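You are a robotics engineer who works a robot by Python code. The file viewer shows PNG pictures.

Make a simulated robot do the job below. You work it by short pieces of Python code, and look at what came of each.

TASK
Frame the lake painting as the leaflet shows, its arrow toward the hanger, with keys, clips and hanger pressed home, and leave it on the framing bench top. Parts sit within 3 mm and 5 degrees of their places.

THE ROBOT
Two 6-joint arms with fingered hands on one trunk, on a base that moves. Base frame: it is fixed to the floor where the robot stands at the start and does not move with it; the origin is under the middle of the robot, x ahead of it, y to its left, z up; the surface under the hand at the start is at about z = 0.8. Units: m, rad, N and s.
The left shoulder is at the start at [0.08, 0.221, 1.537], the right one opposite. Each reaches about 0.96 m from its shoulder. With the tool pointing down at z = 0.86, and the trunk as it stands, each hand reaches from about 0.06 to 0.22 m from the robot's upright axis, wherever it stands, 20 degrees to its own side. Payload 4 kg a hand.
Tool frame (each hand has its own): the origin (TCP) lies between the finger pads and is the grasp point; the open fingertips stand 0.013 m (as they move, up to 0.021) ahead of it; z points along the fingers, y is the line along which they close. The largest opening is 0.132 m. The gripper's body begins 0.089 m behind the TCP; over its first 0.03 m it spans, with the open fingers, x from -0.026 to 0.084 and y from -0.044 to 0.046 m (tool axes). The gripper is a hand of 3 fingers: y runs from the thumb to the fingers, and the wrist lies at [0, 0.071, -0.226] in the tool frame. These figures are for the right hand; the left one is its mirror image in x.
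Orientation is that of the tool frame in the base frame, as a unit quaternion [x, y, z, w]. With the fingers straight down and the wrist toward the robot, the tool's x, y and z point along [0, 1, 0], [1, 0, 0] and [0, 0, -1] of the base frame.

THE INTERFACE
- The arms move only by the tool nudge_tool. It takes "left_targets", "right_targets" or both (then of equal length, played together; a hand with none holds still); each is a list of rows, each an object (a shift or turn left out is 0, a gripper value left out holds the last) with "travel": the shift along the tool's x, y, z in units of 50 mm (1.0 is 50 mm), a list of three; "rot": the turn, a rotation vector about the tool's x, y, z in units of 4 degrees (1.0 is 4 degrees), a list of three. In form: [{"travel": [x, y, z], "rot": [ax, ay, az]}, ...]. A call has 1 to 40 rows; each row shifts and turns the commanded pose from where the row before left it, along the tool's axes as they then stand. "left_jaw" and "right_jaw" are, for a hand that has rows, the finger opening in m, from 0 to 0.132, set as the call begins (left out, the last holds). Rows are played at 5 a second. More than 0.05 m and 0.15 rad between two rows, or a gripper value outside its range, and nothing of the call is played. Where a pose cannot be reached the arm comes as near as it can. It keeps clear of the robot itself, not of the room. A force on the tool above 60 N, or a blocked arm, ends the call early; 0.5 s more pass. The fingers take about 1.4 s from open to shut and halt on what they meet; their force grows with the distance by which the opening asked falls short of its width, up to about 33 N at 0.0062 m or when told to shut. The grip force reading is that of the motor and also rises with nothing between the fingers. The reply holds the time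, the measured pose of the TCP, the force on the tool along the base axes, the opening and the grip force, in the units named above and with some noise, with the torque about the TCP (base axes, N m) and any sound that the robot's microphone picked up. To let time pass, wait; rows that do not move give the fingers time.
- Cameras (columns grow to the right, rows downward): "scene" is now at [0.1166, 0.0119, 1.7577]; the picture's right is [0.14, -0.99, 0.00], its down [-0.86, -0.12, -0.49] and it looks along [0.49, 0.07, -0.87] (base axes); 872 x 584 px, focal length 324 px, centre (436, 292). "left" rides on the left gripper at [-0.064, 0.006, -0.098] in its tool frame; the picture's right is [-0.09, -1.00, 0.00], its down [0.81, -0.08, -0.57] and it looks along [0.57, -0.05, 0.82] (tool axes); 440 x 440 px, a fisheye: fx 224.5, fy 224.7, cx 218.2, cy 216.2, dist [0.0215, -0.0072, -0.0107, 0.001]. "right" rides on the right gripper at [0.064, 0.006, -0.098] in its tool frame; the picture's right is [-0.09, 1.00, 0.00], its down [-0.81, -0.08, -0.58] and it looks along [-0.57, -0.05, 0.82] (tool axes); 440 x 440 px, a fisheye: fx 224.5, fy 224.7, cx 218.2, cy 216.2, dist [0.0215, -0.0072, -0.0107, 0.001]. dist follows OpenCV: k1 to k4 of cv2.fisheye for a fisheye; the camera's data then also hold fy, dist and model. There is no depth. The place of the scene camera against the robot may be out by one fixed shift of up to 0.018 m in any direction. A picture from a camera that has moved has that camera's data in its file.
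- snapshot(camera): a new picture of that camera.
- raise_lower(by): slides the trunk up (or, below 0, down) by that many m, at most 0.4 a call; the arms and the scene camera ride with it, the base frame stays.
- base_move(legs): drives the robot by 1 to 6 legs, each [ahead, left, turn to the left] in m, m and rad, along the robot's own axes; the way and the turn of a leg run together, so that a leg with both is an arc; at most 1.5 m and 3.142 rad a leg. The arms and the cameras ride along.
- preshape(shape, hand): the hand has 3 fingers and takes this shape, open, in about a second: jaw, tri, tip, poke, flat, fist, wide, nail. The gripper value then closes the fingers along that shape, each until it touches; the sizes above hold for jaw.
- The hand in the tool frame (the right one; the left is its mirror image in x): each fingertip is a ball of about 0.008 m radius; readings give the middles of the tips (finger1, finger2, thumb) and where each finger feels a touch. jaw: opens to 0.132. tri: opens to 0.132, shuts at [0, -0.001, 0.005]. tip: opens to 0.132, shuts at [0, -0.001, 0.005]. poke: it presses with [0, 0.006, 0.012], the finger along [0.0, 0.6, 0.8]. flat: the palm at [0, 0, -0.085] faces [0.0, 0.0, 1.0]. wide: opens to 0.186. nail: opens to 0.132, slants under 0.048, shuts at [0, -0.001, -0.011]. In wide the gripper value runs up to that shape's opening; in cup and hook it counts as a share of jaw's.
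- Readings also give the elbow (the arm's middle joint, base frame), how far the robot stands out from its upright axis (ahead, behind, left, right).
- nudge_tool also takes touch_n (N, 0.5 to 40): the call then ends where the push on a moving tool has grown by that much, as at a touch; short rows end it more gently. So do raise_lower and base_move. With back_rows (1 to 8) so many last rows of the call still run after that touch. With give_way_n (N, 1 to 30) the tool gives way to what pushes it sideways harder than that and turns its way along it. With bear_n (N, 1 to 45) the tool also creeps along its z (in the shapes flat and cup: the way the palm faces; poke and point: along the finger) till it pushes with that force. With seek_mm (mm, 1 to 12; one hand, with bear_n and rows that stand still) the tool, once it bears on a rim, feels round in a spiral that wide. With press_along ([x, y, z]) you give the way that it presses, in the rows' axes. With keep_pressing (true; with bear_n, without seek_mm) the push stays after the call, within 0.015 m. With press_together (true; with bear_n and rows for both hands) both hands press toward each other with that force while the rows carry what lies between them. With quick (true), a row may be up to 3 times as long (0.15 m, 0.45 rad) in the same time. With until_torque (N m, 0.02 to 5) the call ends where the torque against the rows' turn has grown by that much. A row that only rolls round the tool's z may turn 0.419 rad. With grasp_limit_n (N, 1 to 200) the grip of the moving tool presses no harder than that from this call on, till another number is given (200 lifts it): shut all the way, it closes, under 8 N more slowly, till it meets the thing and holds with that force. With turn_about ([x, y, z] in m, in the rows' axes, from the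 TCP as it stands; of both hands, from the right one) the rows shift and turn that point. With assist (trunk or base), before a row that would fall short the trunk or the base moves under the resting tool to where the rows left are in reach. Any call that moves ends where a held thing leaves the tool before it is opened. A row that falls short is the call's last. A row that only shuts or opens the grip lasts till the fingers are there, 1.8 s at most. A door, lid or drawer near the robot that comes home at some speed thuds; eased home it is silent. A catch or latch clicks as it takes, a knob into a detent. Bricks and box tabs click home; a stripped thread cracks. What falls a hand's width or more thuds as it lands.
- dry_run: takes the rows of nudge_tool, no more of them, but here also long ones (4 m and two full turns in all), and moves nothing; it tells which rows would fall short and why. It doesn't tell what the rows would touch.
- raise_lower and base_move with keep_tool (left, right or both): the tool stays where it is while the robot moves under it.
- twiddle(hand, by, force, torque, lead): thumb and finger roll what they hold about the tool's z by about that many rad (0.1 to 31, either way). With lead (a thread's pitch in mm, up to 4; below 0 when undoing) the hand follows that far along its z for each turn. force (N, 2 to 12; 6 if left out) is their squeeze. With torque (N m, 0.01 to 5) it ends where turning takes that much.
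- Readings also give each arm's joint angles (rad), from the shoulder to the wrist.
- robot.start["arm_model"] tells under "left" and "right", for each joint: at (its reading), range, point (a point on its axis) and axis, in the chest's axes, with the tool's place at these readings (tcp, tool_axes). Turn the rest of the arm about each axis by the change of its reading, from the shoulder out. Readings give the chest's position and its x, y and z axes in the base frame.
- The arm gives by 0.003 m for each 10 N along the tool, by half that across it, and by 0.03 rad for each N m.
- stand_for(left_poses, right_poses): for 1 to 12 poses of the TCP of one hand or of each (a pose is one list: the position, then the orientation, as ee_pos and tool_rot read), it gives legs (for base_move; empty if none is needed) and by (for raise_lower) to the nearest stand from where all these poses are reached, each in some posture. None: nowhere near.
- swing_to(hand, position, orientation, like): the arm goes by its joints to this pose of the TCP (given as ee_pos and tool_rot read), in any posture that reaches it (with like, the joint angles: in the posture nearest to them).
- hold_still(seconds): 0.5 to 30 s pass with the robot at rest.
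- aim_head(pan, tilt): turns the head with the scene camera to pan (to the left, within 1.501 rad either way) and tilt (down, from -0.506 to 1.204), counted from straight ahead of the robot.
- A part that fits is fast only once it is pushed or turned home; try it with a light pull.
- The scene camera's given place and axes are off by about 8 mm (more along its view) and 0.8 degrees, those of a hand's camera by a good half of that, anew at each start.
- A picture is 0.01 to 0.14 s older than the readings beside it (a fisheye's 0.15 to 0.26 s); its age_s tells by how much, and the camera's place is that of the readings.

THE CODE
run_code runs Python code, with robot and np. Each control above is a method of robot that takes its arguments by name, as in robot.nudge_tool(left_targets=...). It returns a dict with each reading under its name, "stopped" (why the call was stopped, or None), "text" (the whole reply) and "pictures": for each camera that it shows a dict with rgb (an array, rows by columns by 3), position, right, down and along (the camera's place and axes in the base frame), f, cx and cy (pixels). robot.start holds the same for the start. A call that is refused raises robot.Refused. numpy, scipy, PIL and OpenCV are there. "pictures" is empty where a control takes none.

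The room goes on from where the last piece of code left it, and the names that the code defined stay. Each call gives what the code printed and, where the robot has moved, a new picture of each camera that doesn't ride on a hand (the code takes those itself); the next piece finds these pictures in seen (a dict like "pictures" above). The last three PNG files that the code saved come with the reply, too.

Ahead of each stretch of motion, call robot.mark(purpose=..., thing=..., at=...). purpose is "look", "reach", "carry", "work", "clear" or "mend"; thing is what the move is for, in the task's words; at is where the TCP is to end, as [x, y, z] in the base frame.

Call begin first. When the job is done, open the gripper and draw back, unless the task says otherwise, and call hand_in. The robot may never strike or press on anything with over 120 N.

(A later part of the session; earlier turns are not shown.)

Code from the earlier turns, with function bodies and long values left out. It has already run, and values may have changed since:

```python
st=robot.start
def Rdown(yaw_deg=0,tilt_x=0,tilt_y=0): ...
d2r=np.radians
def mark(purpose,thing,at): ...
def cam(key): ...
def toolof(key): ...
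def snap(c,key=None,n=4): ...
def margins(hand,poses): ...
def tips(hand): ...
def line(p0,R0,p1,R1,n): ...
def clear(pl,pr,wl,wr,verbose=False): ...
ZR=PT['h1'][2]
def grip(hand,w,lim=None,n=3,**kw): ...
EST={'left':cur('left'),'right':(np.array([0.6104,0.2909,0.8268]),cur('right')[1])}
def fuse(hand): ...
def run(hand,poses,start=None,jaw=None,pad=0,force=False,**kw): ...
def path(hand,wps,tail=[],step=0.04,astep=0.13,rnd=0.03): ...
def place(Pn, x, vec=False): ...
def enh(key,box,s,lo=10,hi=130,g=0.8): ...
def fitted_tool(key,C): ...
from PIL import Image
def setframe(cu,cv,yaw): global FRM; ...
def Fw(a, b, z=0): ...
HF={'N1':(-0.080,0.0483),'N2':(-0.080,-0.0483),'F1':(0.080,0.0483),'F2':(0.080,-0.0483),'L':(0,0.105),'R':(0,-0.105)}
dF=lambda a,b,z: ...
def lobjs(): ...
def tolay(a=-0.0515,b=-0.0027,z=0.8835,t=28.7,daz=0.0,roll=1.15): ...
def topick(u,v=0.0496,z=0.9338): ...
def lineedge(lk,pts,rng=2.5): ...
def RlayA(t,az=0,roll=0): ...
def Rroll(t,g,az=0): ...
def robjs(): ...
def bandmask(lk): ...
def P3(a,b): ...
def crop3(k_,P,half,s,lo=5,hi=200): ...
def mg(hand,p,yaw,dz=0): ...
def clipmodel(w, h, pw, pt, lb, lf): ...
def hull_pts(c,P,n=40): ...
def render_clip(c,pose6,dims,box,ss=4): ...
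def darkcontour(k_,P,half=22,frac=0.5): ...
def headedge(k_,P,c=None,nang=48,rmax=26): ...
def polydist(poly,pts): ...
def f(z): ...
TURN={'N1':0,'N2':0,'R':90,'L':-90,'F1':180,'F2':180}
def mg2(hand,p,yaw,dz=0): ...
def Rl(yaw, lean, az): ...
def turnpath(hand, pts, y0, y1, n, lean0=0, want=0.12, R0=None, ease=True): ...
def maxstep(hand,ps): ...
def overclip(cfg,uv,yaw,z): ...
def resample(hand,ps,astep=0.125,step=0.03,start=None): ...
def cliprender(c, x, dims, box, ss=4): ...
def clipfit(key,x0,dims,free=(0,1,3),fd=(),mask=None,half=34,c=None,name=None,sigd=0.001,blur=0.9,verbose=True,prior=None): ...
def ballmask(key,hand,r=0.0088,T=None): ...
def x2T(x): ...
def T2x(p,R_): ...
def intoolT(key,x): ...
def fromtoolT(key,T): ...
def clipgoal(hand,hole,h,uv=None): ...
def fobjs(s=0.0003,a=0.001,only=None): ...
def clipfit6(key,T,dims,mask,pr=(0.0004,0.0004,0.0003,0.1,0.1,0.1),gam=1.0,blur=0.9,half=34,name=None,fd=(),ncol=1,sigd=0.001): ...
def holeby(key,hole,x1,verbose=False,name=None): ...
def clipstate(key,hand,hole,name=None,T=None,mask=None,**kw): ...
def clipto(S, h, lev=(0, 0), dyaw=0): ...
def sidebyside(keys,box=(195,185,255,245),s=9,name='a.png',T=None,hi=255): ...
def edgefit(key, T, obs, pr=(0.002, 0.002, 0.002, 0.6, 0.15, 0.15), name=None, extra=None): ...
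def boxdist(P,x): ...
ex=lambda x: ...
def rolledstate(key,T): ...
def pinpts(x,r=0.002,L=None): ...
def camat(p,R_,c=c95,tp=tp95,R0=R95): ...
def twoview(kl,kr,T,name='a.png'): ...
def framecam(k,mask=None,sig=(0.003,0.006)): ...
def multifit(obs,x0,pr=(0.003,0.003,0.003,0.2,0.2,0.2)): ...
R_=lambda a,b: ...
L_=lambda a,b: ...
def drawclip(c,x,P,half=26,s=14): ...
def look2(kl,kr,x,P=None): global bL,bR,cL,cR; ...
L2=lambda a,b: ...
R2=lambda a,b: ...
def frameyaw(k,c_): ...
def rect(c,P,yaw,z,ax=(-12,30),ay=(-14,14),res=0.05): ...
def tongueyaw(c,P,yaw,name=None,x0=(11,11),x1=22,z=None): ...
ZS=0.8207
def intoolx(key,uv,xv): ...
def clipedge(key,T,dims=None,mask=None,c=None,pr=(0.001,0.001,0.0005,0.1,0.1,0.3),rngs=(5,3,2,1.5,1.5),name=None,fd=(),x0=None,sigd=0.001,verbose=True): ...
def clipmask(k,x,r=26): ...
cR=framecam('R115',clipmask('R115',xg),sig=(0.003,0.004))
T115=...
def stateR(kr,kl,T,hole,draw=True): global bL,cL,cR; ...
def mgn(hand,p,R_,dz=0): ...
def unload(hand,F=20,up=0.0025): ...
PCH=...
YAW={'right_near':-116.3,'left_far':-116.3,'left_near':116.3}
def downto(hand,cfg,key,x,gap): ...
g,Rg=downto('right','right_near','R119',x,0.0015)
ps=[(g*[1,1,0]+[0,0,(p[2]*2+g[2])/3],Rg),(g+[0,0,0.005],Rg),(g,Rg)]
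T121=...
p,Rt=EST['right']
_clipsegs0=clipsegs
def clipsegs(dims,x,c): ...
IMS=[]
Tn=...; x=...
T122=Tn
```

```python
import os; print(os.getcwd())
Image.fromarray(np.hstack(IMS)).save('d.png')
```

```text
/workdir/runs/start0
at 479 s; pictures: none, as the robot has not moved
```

View /workdir/runs/start0/d.png

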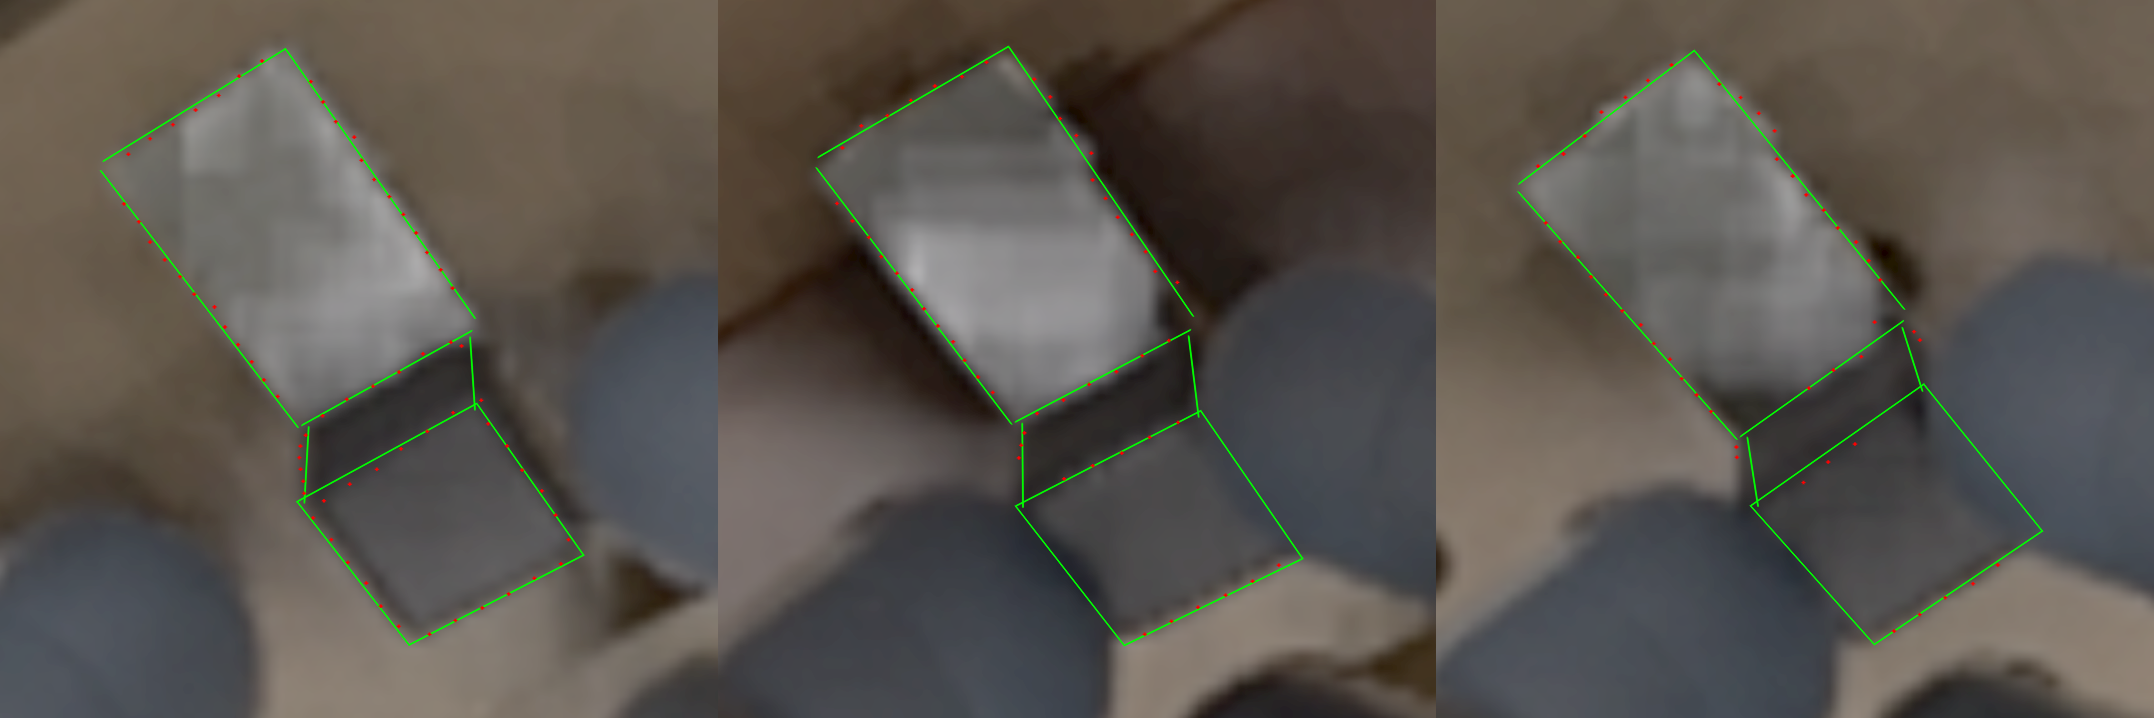

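```python
clipsegs=_clipsegs0
T122,x,_=clipedge('R122',T122,mask=ballmask('R122','right'),pr=(0.001,0.001,0.0006,0.05,0.05,0.2),rngs=(3,2,1.5,1.5))
def hovergoal(hand,hole,T,h=0.007,dy=-1.0):
    pc,Rc=T; p,Rt=EST[hand]; cy=np.degrees(T2x(p,Rdown(0,-2)@Rc)[3]); yaw=(FRM[2]+TURN[hole]+dy-cy+180)%360-180; Rg=Rdown(yaw,-2)
    return Fw(*HF[hole],ZR+h)-Rg@(pc+Rc@[0,0,-0.009]),Rg,yaw
HW=Fw(*HF['N2'],ZR); circ=np.array([HW+0.0023*np.array([np.cos(a),np.sin(a),0]) for a in np.arange(16)*np.pi/8])
g,Rg,yw=hovergoal('right','N2',T122); print(g,yw); p,Rt=EST['right']
ps=path('right',[(p+[-0.004,0.02,0.012],Rt),(g+[0.006,-0.03,0.014],Rg),(g+[0,-0.004,0.004],Rg),(g,Rg)],step=0.032,rnd=0.02)
print(len(ps),margins('right',ps),maxstep('right',ps)); clear([EST['left']]*len(ps),ps,0.02,0.005)
mark('carry','clip',g); run('right',ps,pad=3); print(tips('right'))
T123,xf=stateR('R123',None,T122,'N2')
snap('left','L160',n=8); cL=framecam('L160'); im,bL=drawclip(cL,xf,HW+[0.004,0,0.006],half=20,s=20); Image.fromarray(im).save('a.png')
```

```text
R122 pos [ 0.5628 -0.0021  0.8413] ypr [ 3.7  4.1 -2. ] sd rpy [2.4 2.2 1. ] head [6.7 0.5 4.2] tip [ 6.5 -1.5 21.6] n 42 cost 6.4 
[0.494  0.2675 0.8524] -120.14596112724918
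9 (0.228, 0.12) (0.009, np.float64(0.031))
clear: arms 0.074 sheetsL 0.158 sheetsR 0.010 leaflet 0.065 lowL 0.844 lowR 0.839
t 481.0 stopped None rows 12 margin 0.228
  | right_touch: [[0.0088, 0.0058, 0.006], -, [0.0036, -0.0045, 0.0048]]
right pos [0.4927 0.2706 0.8526] yaw -119.91 z [-0.0202 -0.0292 -0.9994] F [ 0.6  0.5 -0.1] T [-0.01  0.01 -0.02] w 0.0035 g 4.5 q [-0.77 -0.11  1.66  0.22 -0.92  2.79]
   fused [0.493  0.2692 0.8523] err mm [-1.   1.6 -0.1] deg [0.   0.17 0.17]
[[ 0.0116  0.0108  0.0055]
 [-0.0115  0.005   0.0034]
 [-0.0001 -0.0107  0.005 ]]
R123 pos [0.4995 0.2648 0.8392] ypr [-2.1  2.9 -6.7] sd rpy [3.1 2.4 1. ] head [6.1 0.1 4.5] tip [ 7.5 -2.3 21.7] n 38 cost 5.7 
cam d [-0.4  2.9 -1.3] origin [-1.7  3.  14.5] tip [-0.7  3.4  5.6] [-1.8  3.1 -6.4]
at 481 s; pictures: scene, b.png, a.png
```

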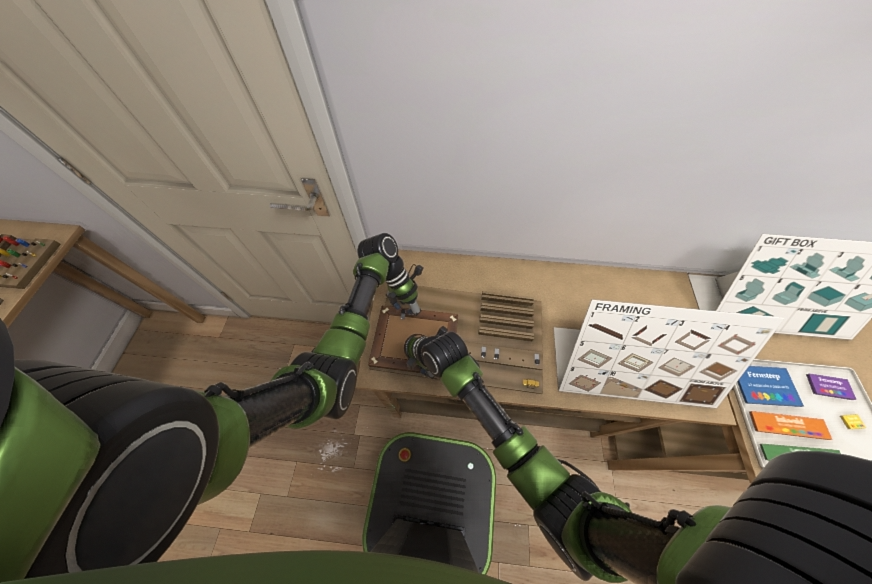

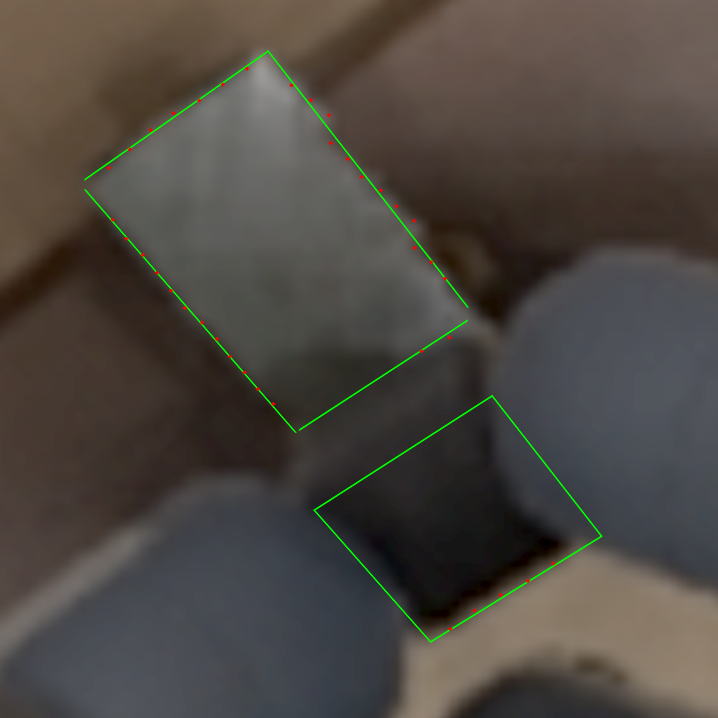

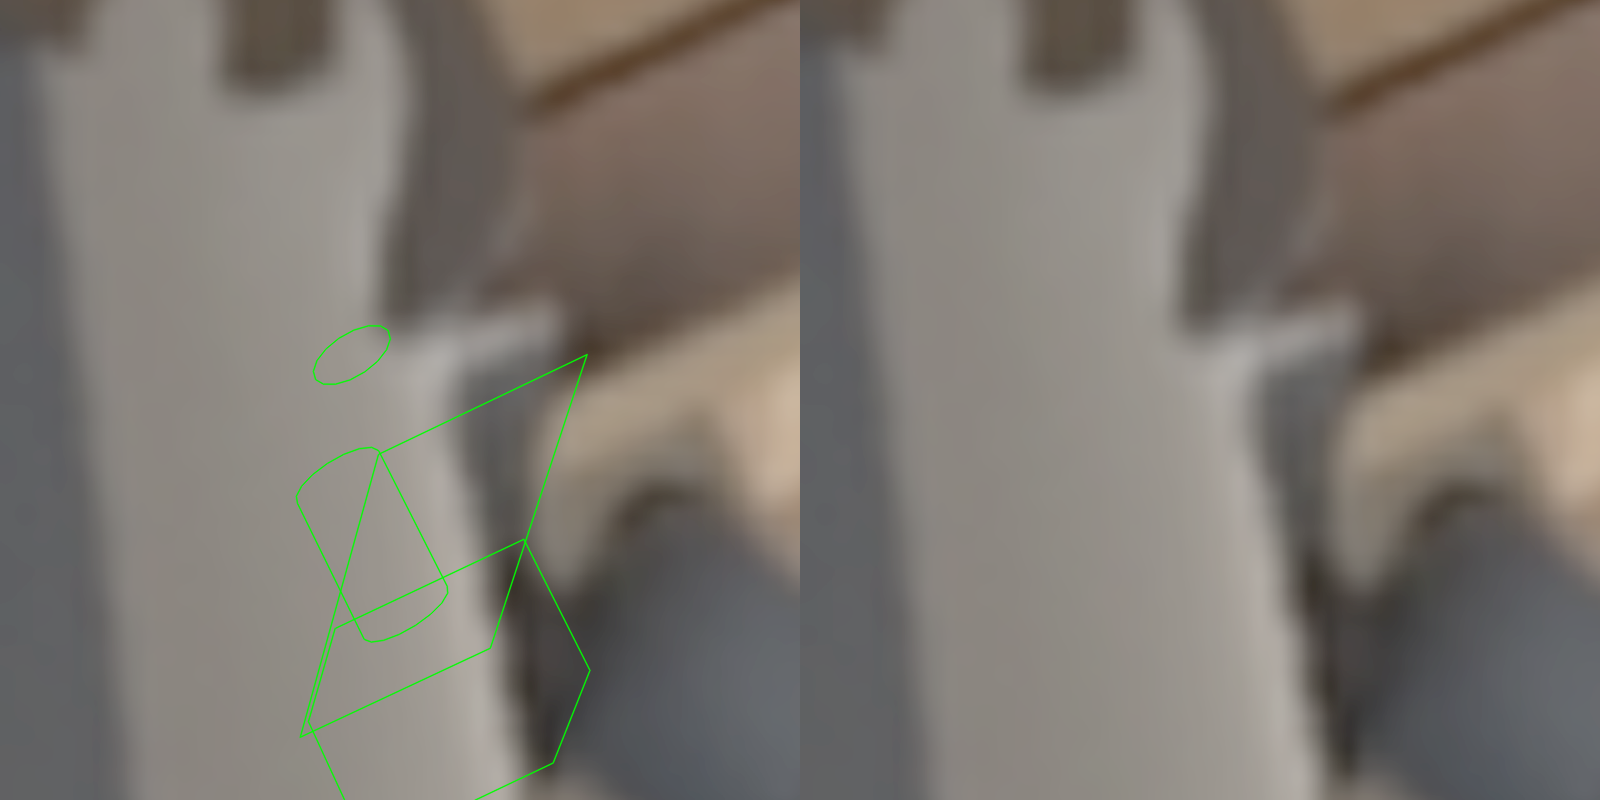

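```python
sidebyside(['R122','R123'],box=(180,140,260,235),s=9,T=T122)
def tiprel(key,T,cF):
    tpf,Rtf=fitted_tool(key,{key:cF}); xf=T2x(tpf+Rtf@T[0],Rtf@T[1]); e=(place(np.array([[0,0,-0.009]]),xf)[0]-HW)*1e3; print('origin',((xf[:3]-HW)*1e3).round(1),'tip',e.round(1),np.degrees(xf[3:]).round(1)); return xf,e
def levelfit(key,T,hand,roll,pitch,name=None):
    x=fromtoolT(key,T); x[4]=d2r(roll); x[5]=d2r(pitch)
    return clipedge(key,None,x0=x,mask=ballmask(key,hand),pr=(0.001,0.001,0.0003,1e-3,1e-3,0.2),rngs=(3,2,1.5,1.5),name=name)[0]
for ro,pi in((4,-2),(0,-2),(-2,-2),(1,-4)):
    Tt=levelfit('R123',T122,'right',ro,pi); xf,e=tiprel('R123',Tt,cR)
im,_=drawclip(cR,xf,HW+[0.008,0,0.012],half=32,s=11); Image.fromarray(im).save('b.png')
```

```text
R123 pos [0.4989 0.2649 0.8393] ypr [-0.8  4.  -1.9] sd rpy [0.1 0.1 0.9] head [6.4 0.2 4.3] tip [ 6.3 -1.8 21.7] n 38 cost 6.5 
origin [-2.2  3.  14.6] tip [-2.   3.6  5.6] [-0.5  4.2 -1.6]
R123 pos [0.499  0.2648 0.8393] ypr [-0.6  0.  -2. ] sd rpy [0.1 0.1 0.9] head [ 6.1 -0.3  4.3] tip [ 6.7 -1.2 21.8] n 38 cost 6.6 
origin [-2.2  2.9 14.6] tip [-2.   2.9  5.6] [-0.2  0.2 -1.7]
R123 pos [0.499  0.2647 0.8393] ypr [-0.3 -2.  -2. ] sd rpy [0.1 0.1 0.9] head [ 6.  -0.4  4.3] tip [ 6.9 -0.9 21.7] n 37 cost 6.8 
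origin [-2.2  2.8 14.6] tip [-2.   2.5  5.6] [ 0.  -1.8 -1.7]
R123 pos [0.4992 0.2648 0.8393] ypr [-1.3  1.1 -4. ] sd rpy [0.1 0.1 0.9] head [ 6.1 -0.1  4.3] tip [ 7.  -1.6 21.7] n 38 cost 5.9 
origin [-2.   2.9 14.6] tip [-1.4  3.1  5.6] [-0.9  1.3 -3.7]
at 481 s; pictures: a.png, b.png
```

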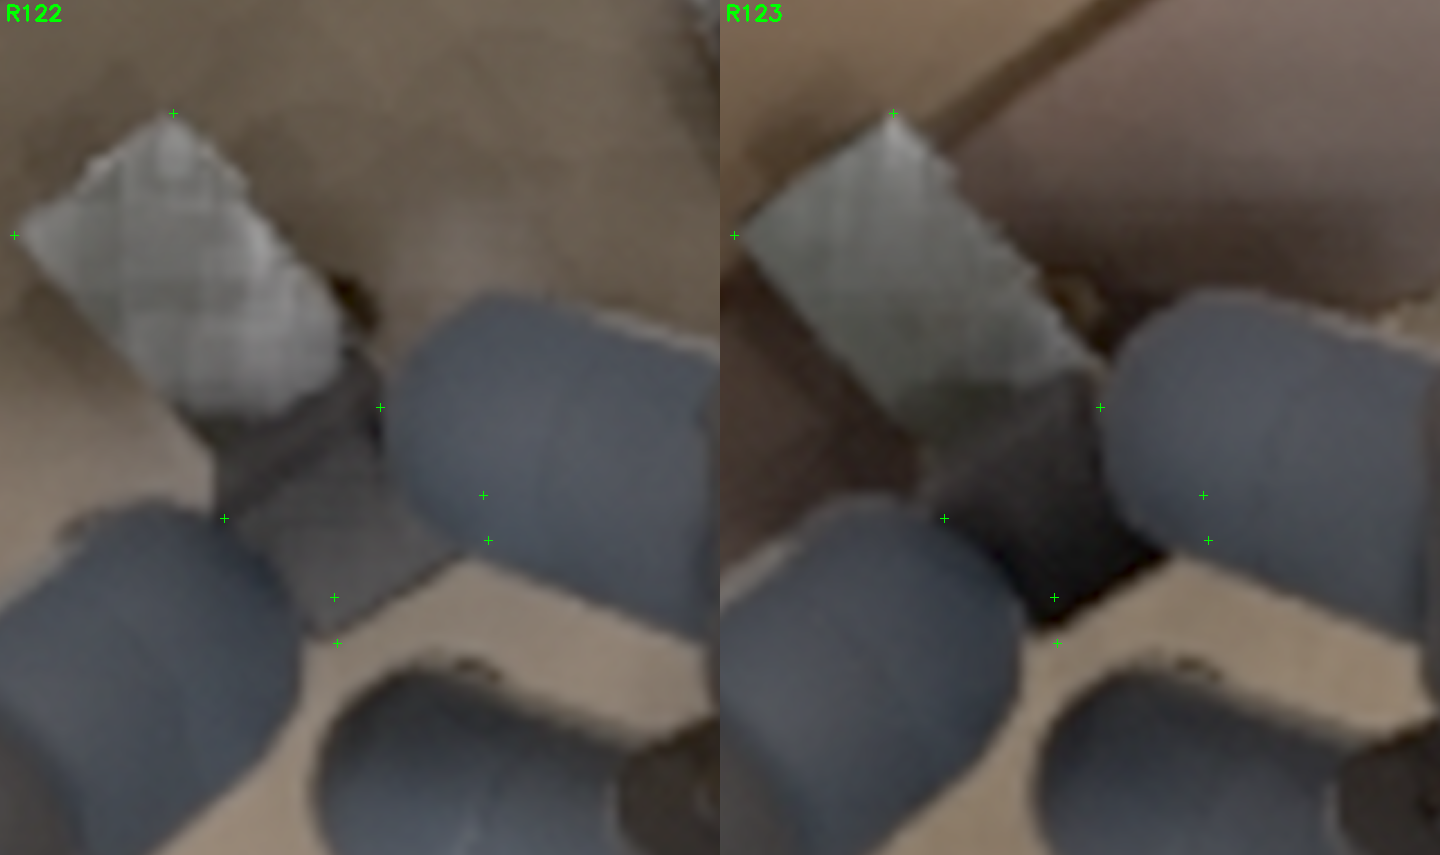

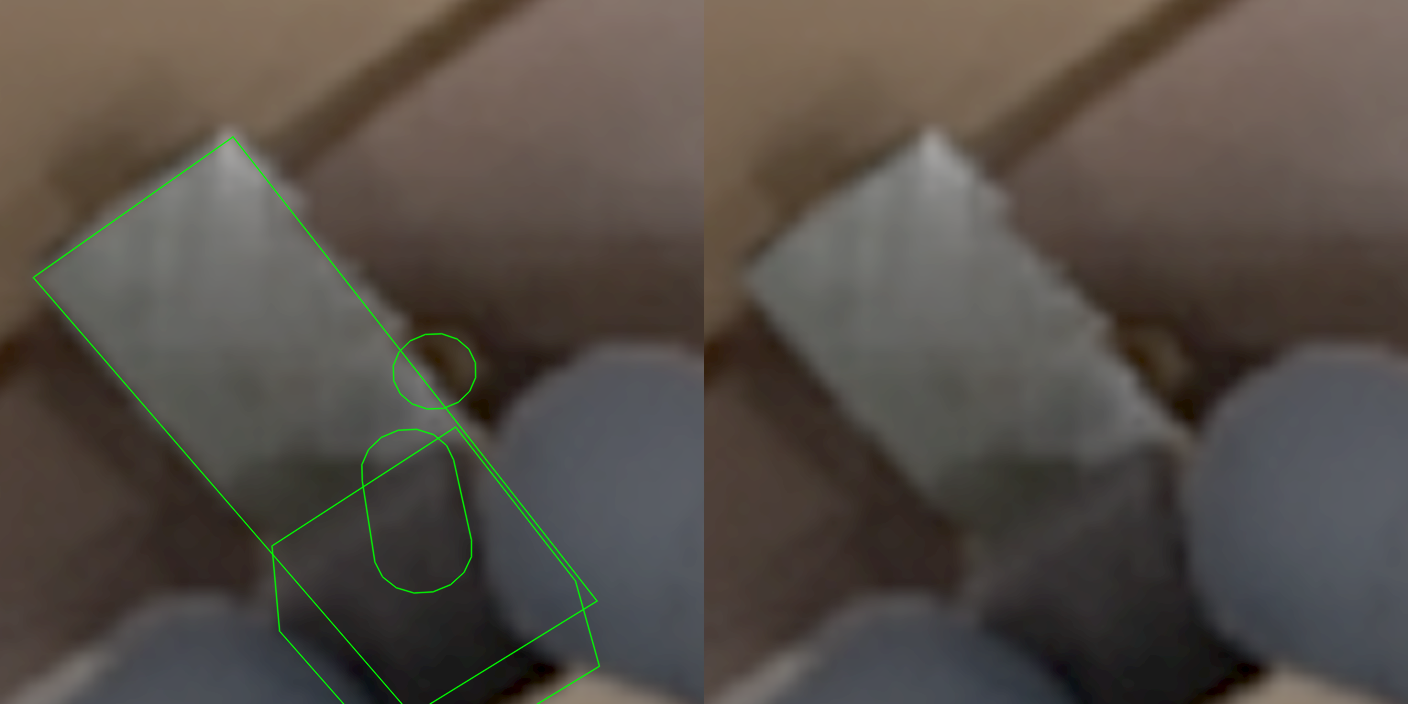

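```python
T123=levelfit('R123',T122,'right',0.5,-2.5)
p,Rt=EST['right']; q=p+[0.0016,-0.0026,-0.0022]
mark('carry','clip',q); run('right',line(p,Rt,q,Rt,2),pad=3)
def check(hand,key,T,cmpkey=None):
    global cF
    snap(hand,key,n=5); xg=fromtoolT(key,T); cF=framecam(key,clipmask(key,xg),sig=(0.003,0.004)); print('cam d',((cF['position']-cam(key)['position'])*1e3).round(1))
    xf,e=tiprel(key,T,cF)
    if cmpkey: sidebyside([cmpkey,key],box=(180,140,260,235) if T[1][0,0]*(1 if hand=='right' else -1)>0 else (185,175,265,250),s=9,T=T)
    return xf,e
xf,e=check('right','R124',T123,'R123')
```

```text
R123 pos [0.499  0.2648 0.8393] ypr [-0.8  0.5 -2.5] sd rpy [0.1 0.1 0.9] head [ 6.1 -0.2  4.3] tip [ 6.8 -1.4 21.7] n 38 cost 6.4 
t 482.1 stopped None rows 5 margin 0.236
  | right_touch: [[0.009, 0.0064, 0.0063], -, [0.0036, -0.005, 0.0047]]
right pos [0.494  0.267  0.8505] yaw -120.03 z [-0.0202 -0.0291 -0.9994] F [-0.1  0.  -1.9] T [-0.01  0.04  0.  ] w 0.0035 g 4.3 q [-0.76 -0.11  1.66  0.23 -0.92  2.77]
   fused [0.494  0.2663 0.8502] err mm [-0.9  0.2  0.1] deg [ 0.06  0.05 -0.09]
cam d [-0.2  2.1 -1. ]
origin [-1.  -0.2 12.5] tip [-0.7 -0.1  3.5] [-0.4  0.8 -2.2]
at 482 s; pictures: scene, a.png
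```

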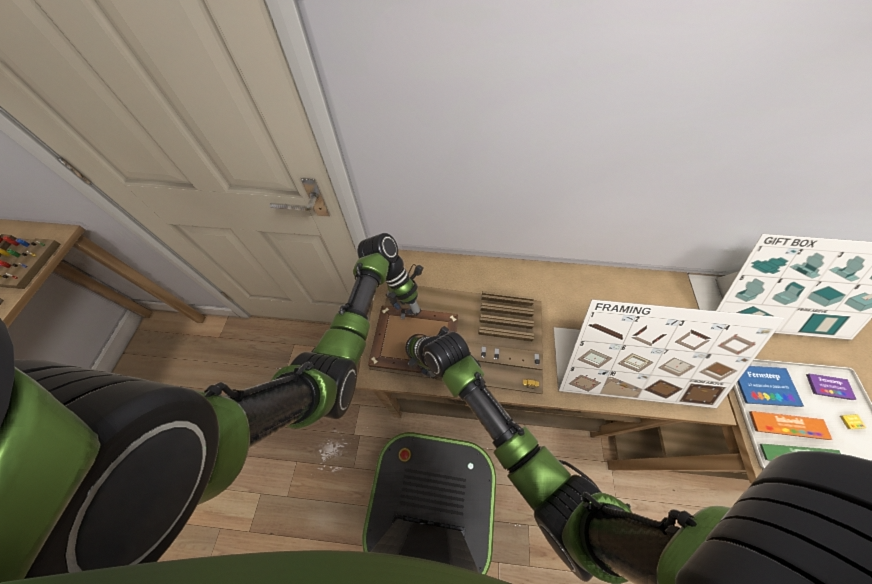

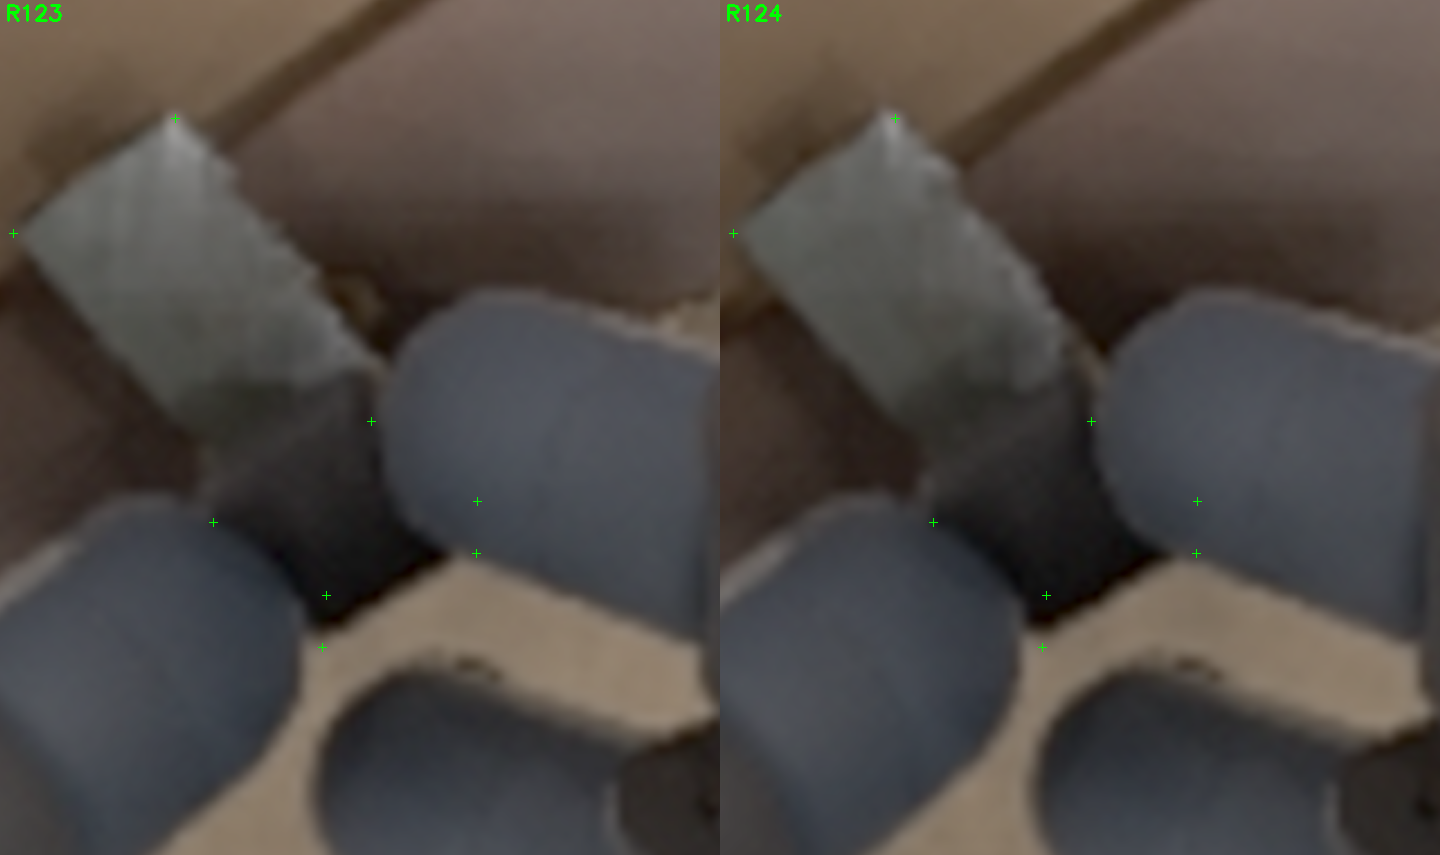

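```python
p,Rt=EST['right']; q=p+[0.0009,0.0001,0]
ps=[(q-[0,0,h*1e-3],Rt) for h in (0.8,2.2,3.4,4.5,5.6,6.7,7.8)]
mark('carry','clip',ps[-1][0]); r=run('right',ps,pad=3,touch_n=4); print(tips('right'))
xf,e=check('right','R125',T123,'R124')
```

```text
t 484.0 stopped stopped in row 7 (right hand): the force on the tool changed by as much as was asked; the commanded pose now lies on the row's line, as far along as the tool got rows 10 margin 0.249
  | right_touch: [[0.0091, 0.0043, 0.0046], -, [0.003, -0.0063, 0.0034]]
  | stopped in row 7 (right hand): the force on the tool changed by as much as was asked; the commanded pose now lies on the row's line, as far along as the tool got
right pos [0.497  0.2671 0.8465] yaw -120.03 z [-0.0202 -0.0291 -0.9994] F [0.1 0.7 0. ] T [ 0.02 -0.    0.01] w 0.0037 g 4.7 q [-0.75 -0.11  1.64  0.23 -0.91  2.76]
   fused [0.4975 0.2662 0.8466] err mm [ 1.7 -0.   4.2] deg [-0.05  0.   -0.  ]
[[ 0.0119  0.0081  0.0051]
 [-0.0115  0.005   0.0034]
 [-0.0006 -0.01    0.0032]]
cam d [-2.4  2.1 -2.2]
origin [ 1.2 -0.2  8. ] tip [ 1.5 -0.1 -1. ] [-0.6  0.8 -2.4]
at 484 s; pictures: scene, a.png
```

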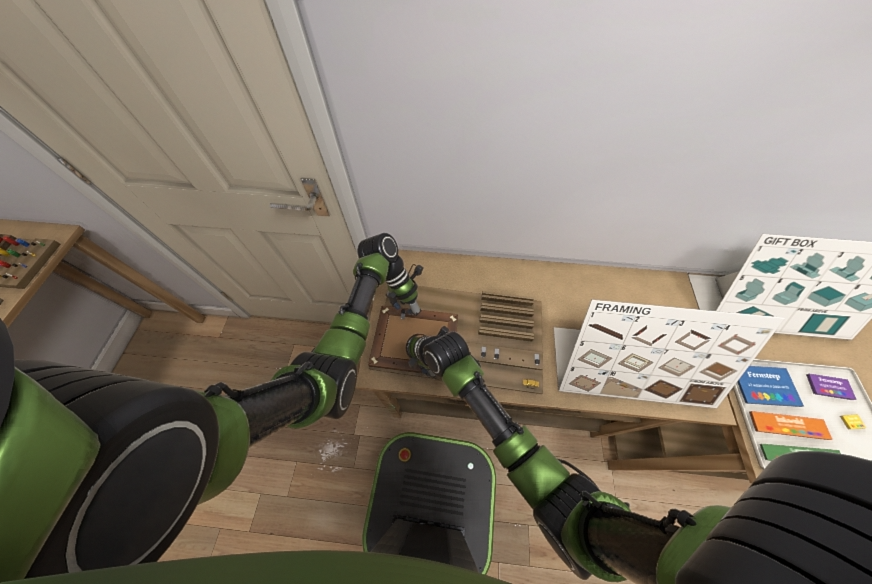

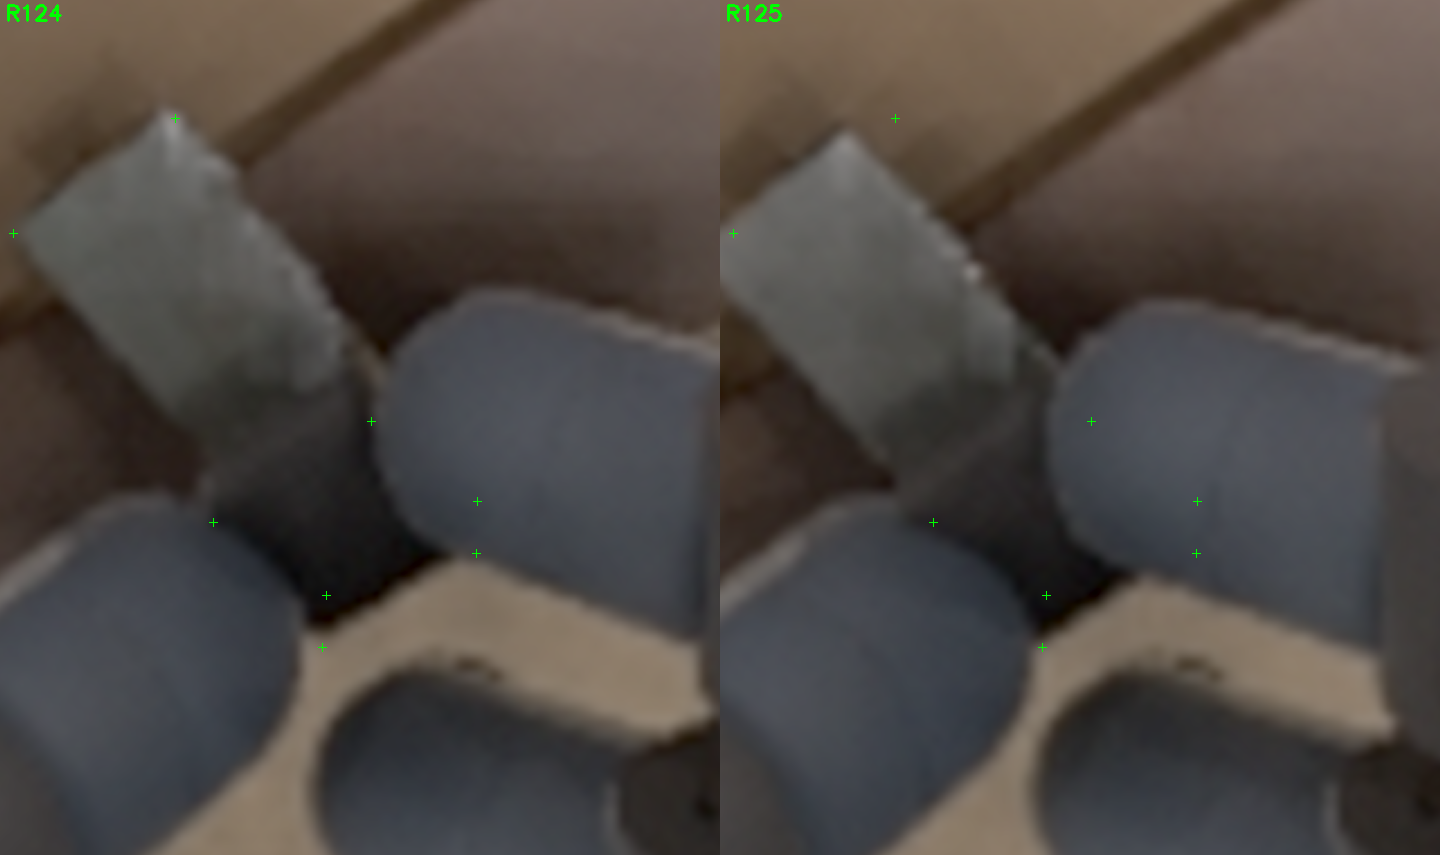

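```python
snap('right','R126',n=8); cR=cF=framecam('R126',clipmask('R126',fromtoolT('R126',T123)),sig=(0.003,0.004))
Tg=(T123[0]+[-0.0005,-0.002,0.001],T123[1])
IMS=[]
for pr_ in ((0.002,0.002,0.002,0.25,0.15,0.2),(0.002,0.002,0.0005,0.25,0.05,0.2)):
    Tn,x,_=clipedge('R126',Tg,mask=ballmask('R126','right',r=0.0084),pr=pr_,rngs=(6,4,3,2,1.5,1.5),name=''); xf,e=tiprel('R126',Tn,cF)
    print('pen',[round((0.008-boxdist(t,T2x(*Tn)))*1e3,2) for t in tips('right')[[0,2]]])
Image.fromarray(np.hstack(IMS)).save('b.png')
Image.fromarray(enh('R126',(170,140,260,235),11,0,130,0.7)).save('c.png')
snap('left','L161',n=8); cL=framecam('L161'); im,bL=drawclip(cL,xf,HW+[0.004,0,0.006],half=20,s=20); Image.fromarray(im).save('a.png')
```

```text
R126 pos [0.5046 0.264  0.8347] ypr [-0.4  3.6 -4.5] sd rpy [4.5 3.5 1.2] head [ 6.  -1.7  3.4] tip [ 6.8 -3.9 20.8] n 34 cost 3.0 
origin [2.1 1.6 8.9] tip [ 2.8  2.2 -0.1] [-0.3  3.8 -4.5]
pen [np.float64(2.0), np.float64(2.99)]
R126 pos [0.504  0.2644 0.8335] ypr [ 0.1  7.2 -3.1] sd rpy [5.5 2.4 1.1] head [ 5.8 -1.4  4.7] tip [ 5.6 -4.4 22. ] n 35 cost 5.8 
origin [1.6 1.9 7.6] tip [ 2.   3.1 -1.3] [ 0.3  7.4 -3.1]
pen [np.float64(2.26), np.float64(2.71)]
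at 484 s; pictures: b.png, c.png, a.png
```

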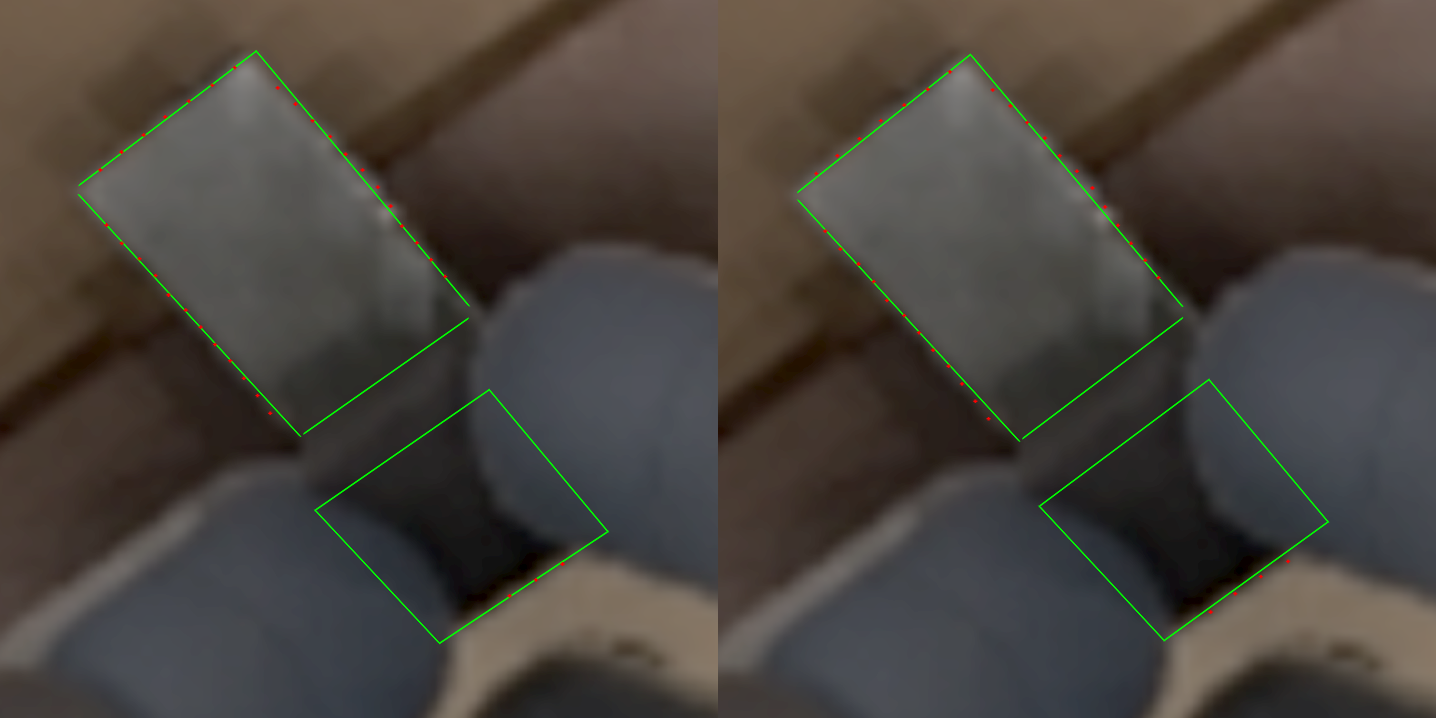

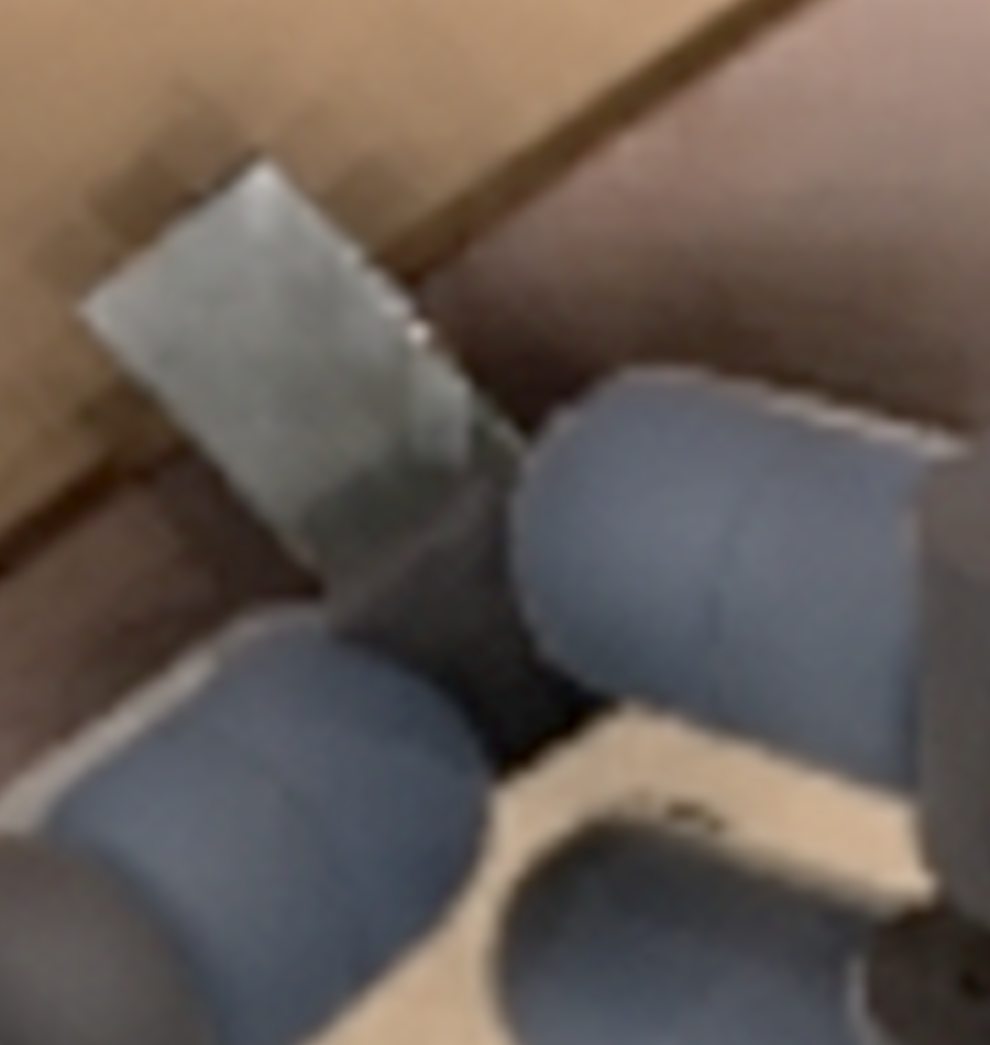

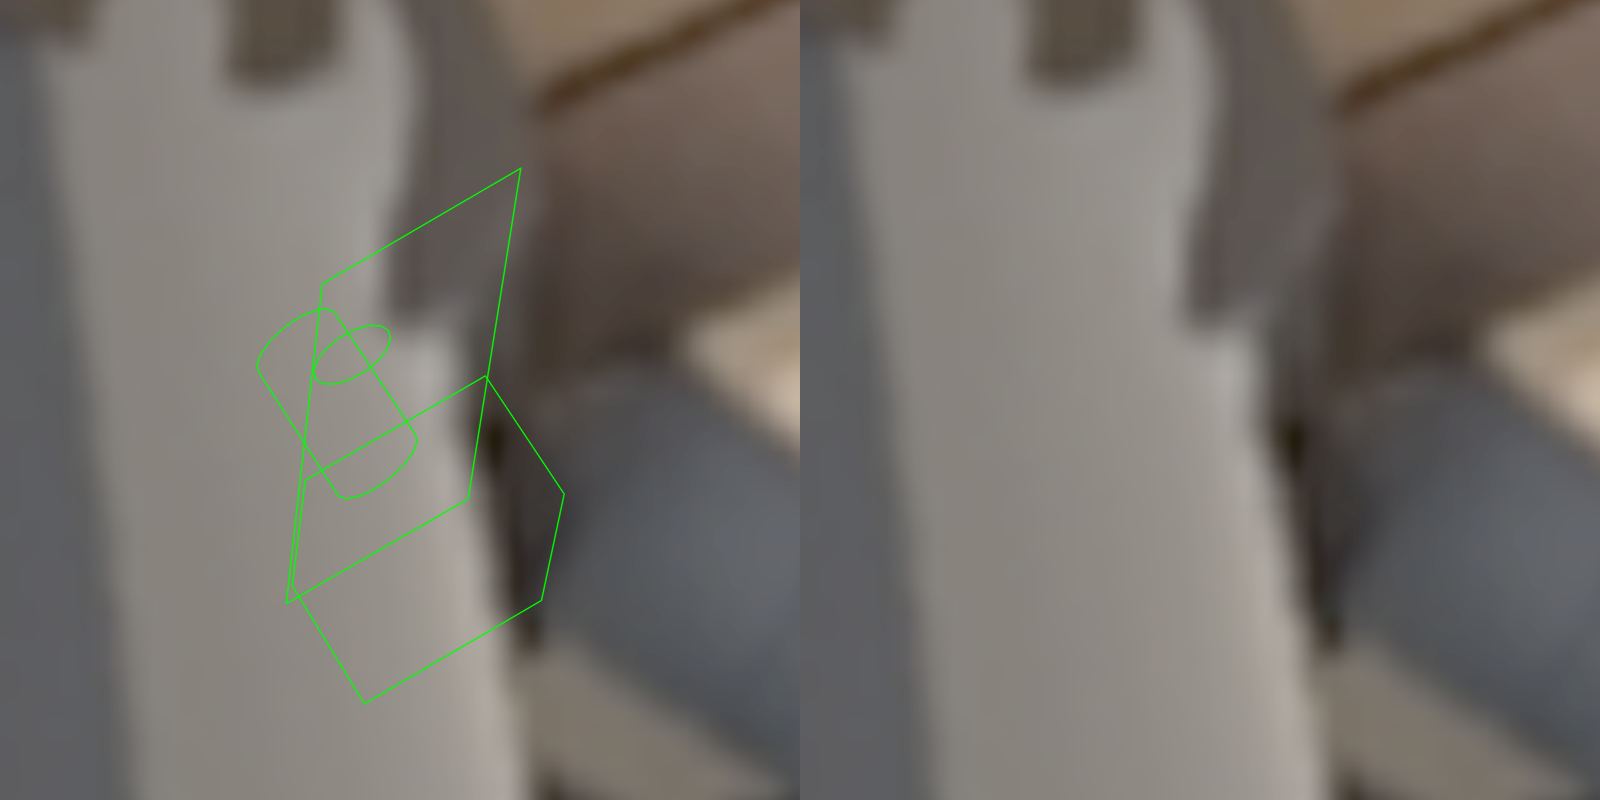

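```python
T126=levelfit('R126',Tg,'right',9,-3); xf,e=tiprel('R126',T126,cF)
p,Rt=EST['right']; q=p+[-0.0013,-0.0027,0.0003]
mark('mend','clip',q); run('right',line(p,Rt,q,Rt,2),pad=3); print(tips('right'))
xf,e=check('right','R127',T126,'R126')
```

```text
R126 pos [0.5039 0.2645 0.8331] ypr [ 0.2  8.9 -3.2] sd rpy [0.1 0.1 0.9] head [ 5.8 -1.2  5.2] tip [ 5.4 -4.7 22.3] n 34 cost 5.6 
origin [1.5 2.  7.2] tip [ 2.   3.5 -1.7] [ 0.4  9.2 -3.2]
t 485.1 stopped None rows 5 margin 0.256
  | right_touch: [[0.0092, 0.0039, 0.005], -, [0.0035, -0.0058, 0.0041]]
right pos [0.4956 0.2648 0.8461] yaw -120.03 z [-0.0202 -0.0291 -0.9994] F [-0.8  0.2 -0.2] T [-0.02 -0.02  0.02] w 0.0037 g 4.7 q [-0.75 -0.12  1.65  0.23 -0.91  2.76]
   fused [0.4946 0.2642 0.8464] err mm [-1.5  0.7 -0.5] deg [-0.02 -0.02 -0.01]
[[ 0.0119  0.0081  0.0051]
 [-0.0115  0.005   0.0034]
 [-0.0006 -0.01    0.0032]]
cam d [ 0.3  1.  -1.3]
origin [-0.2 -0.8  8. ] tip [ 0.3  0.7 -0.8] [ 0.4  9.2 -3.2]
at 485 s; pictures: scene, a.png
```

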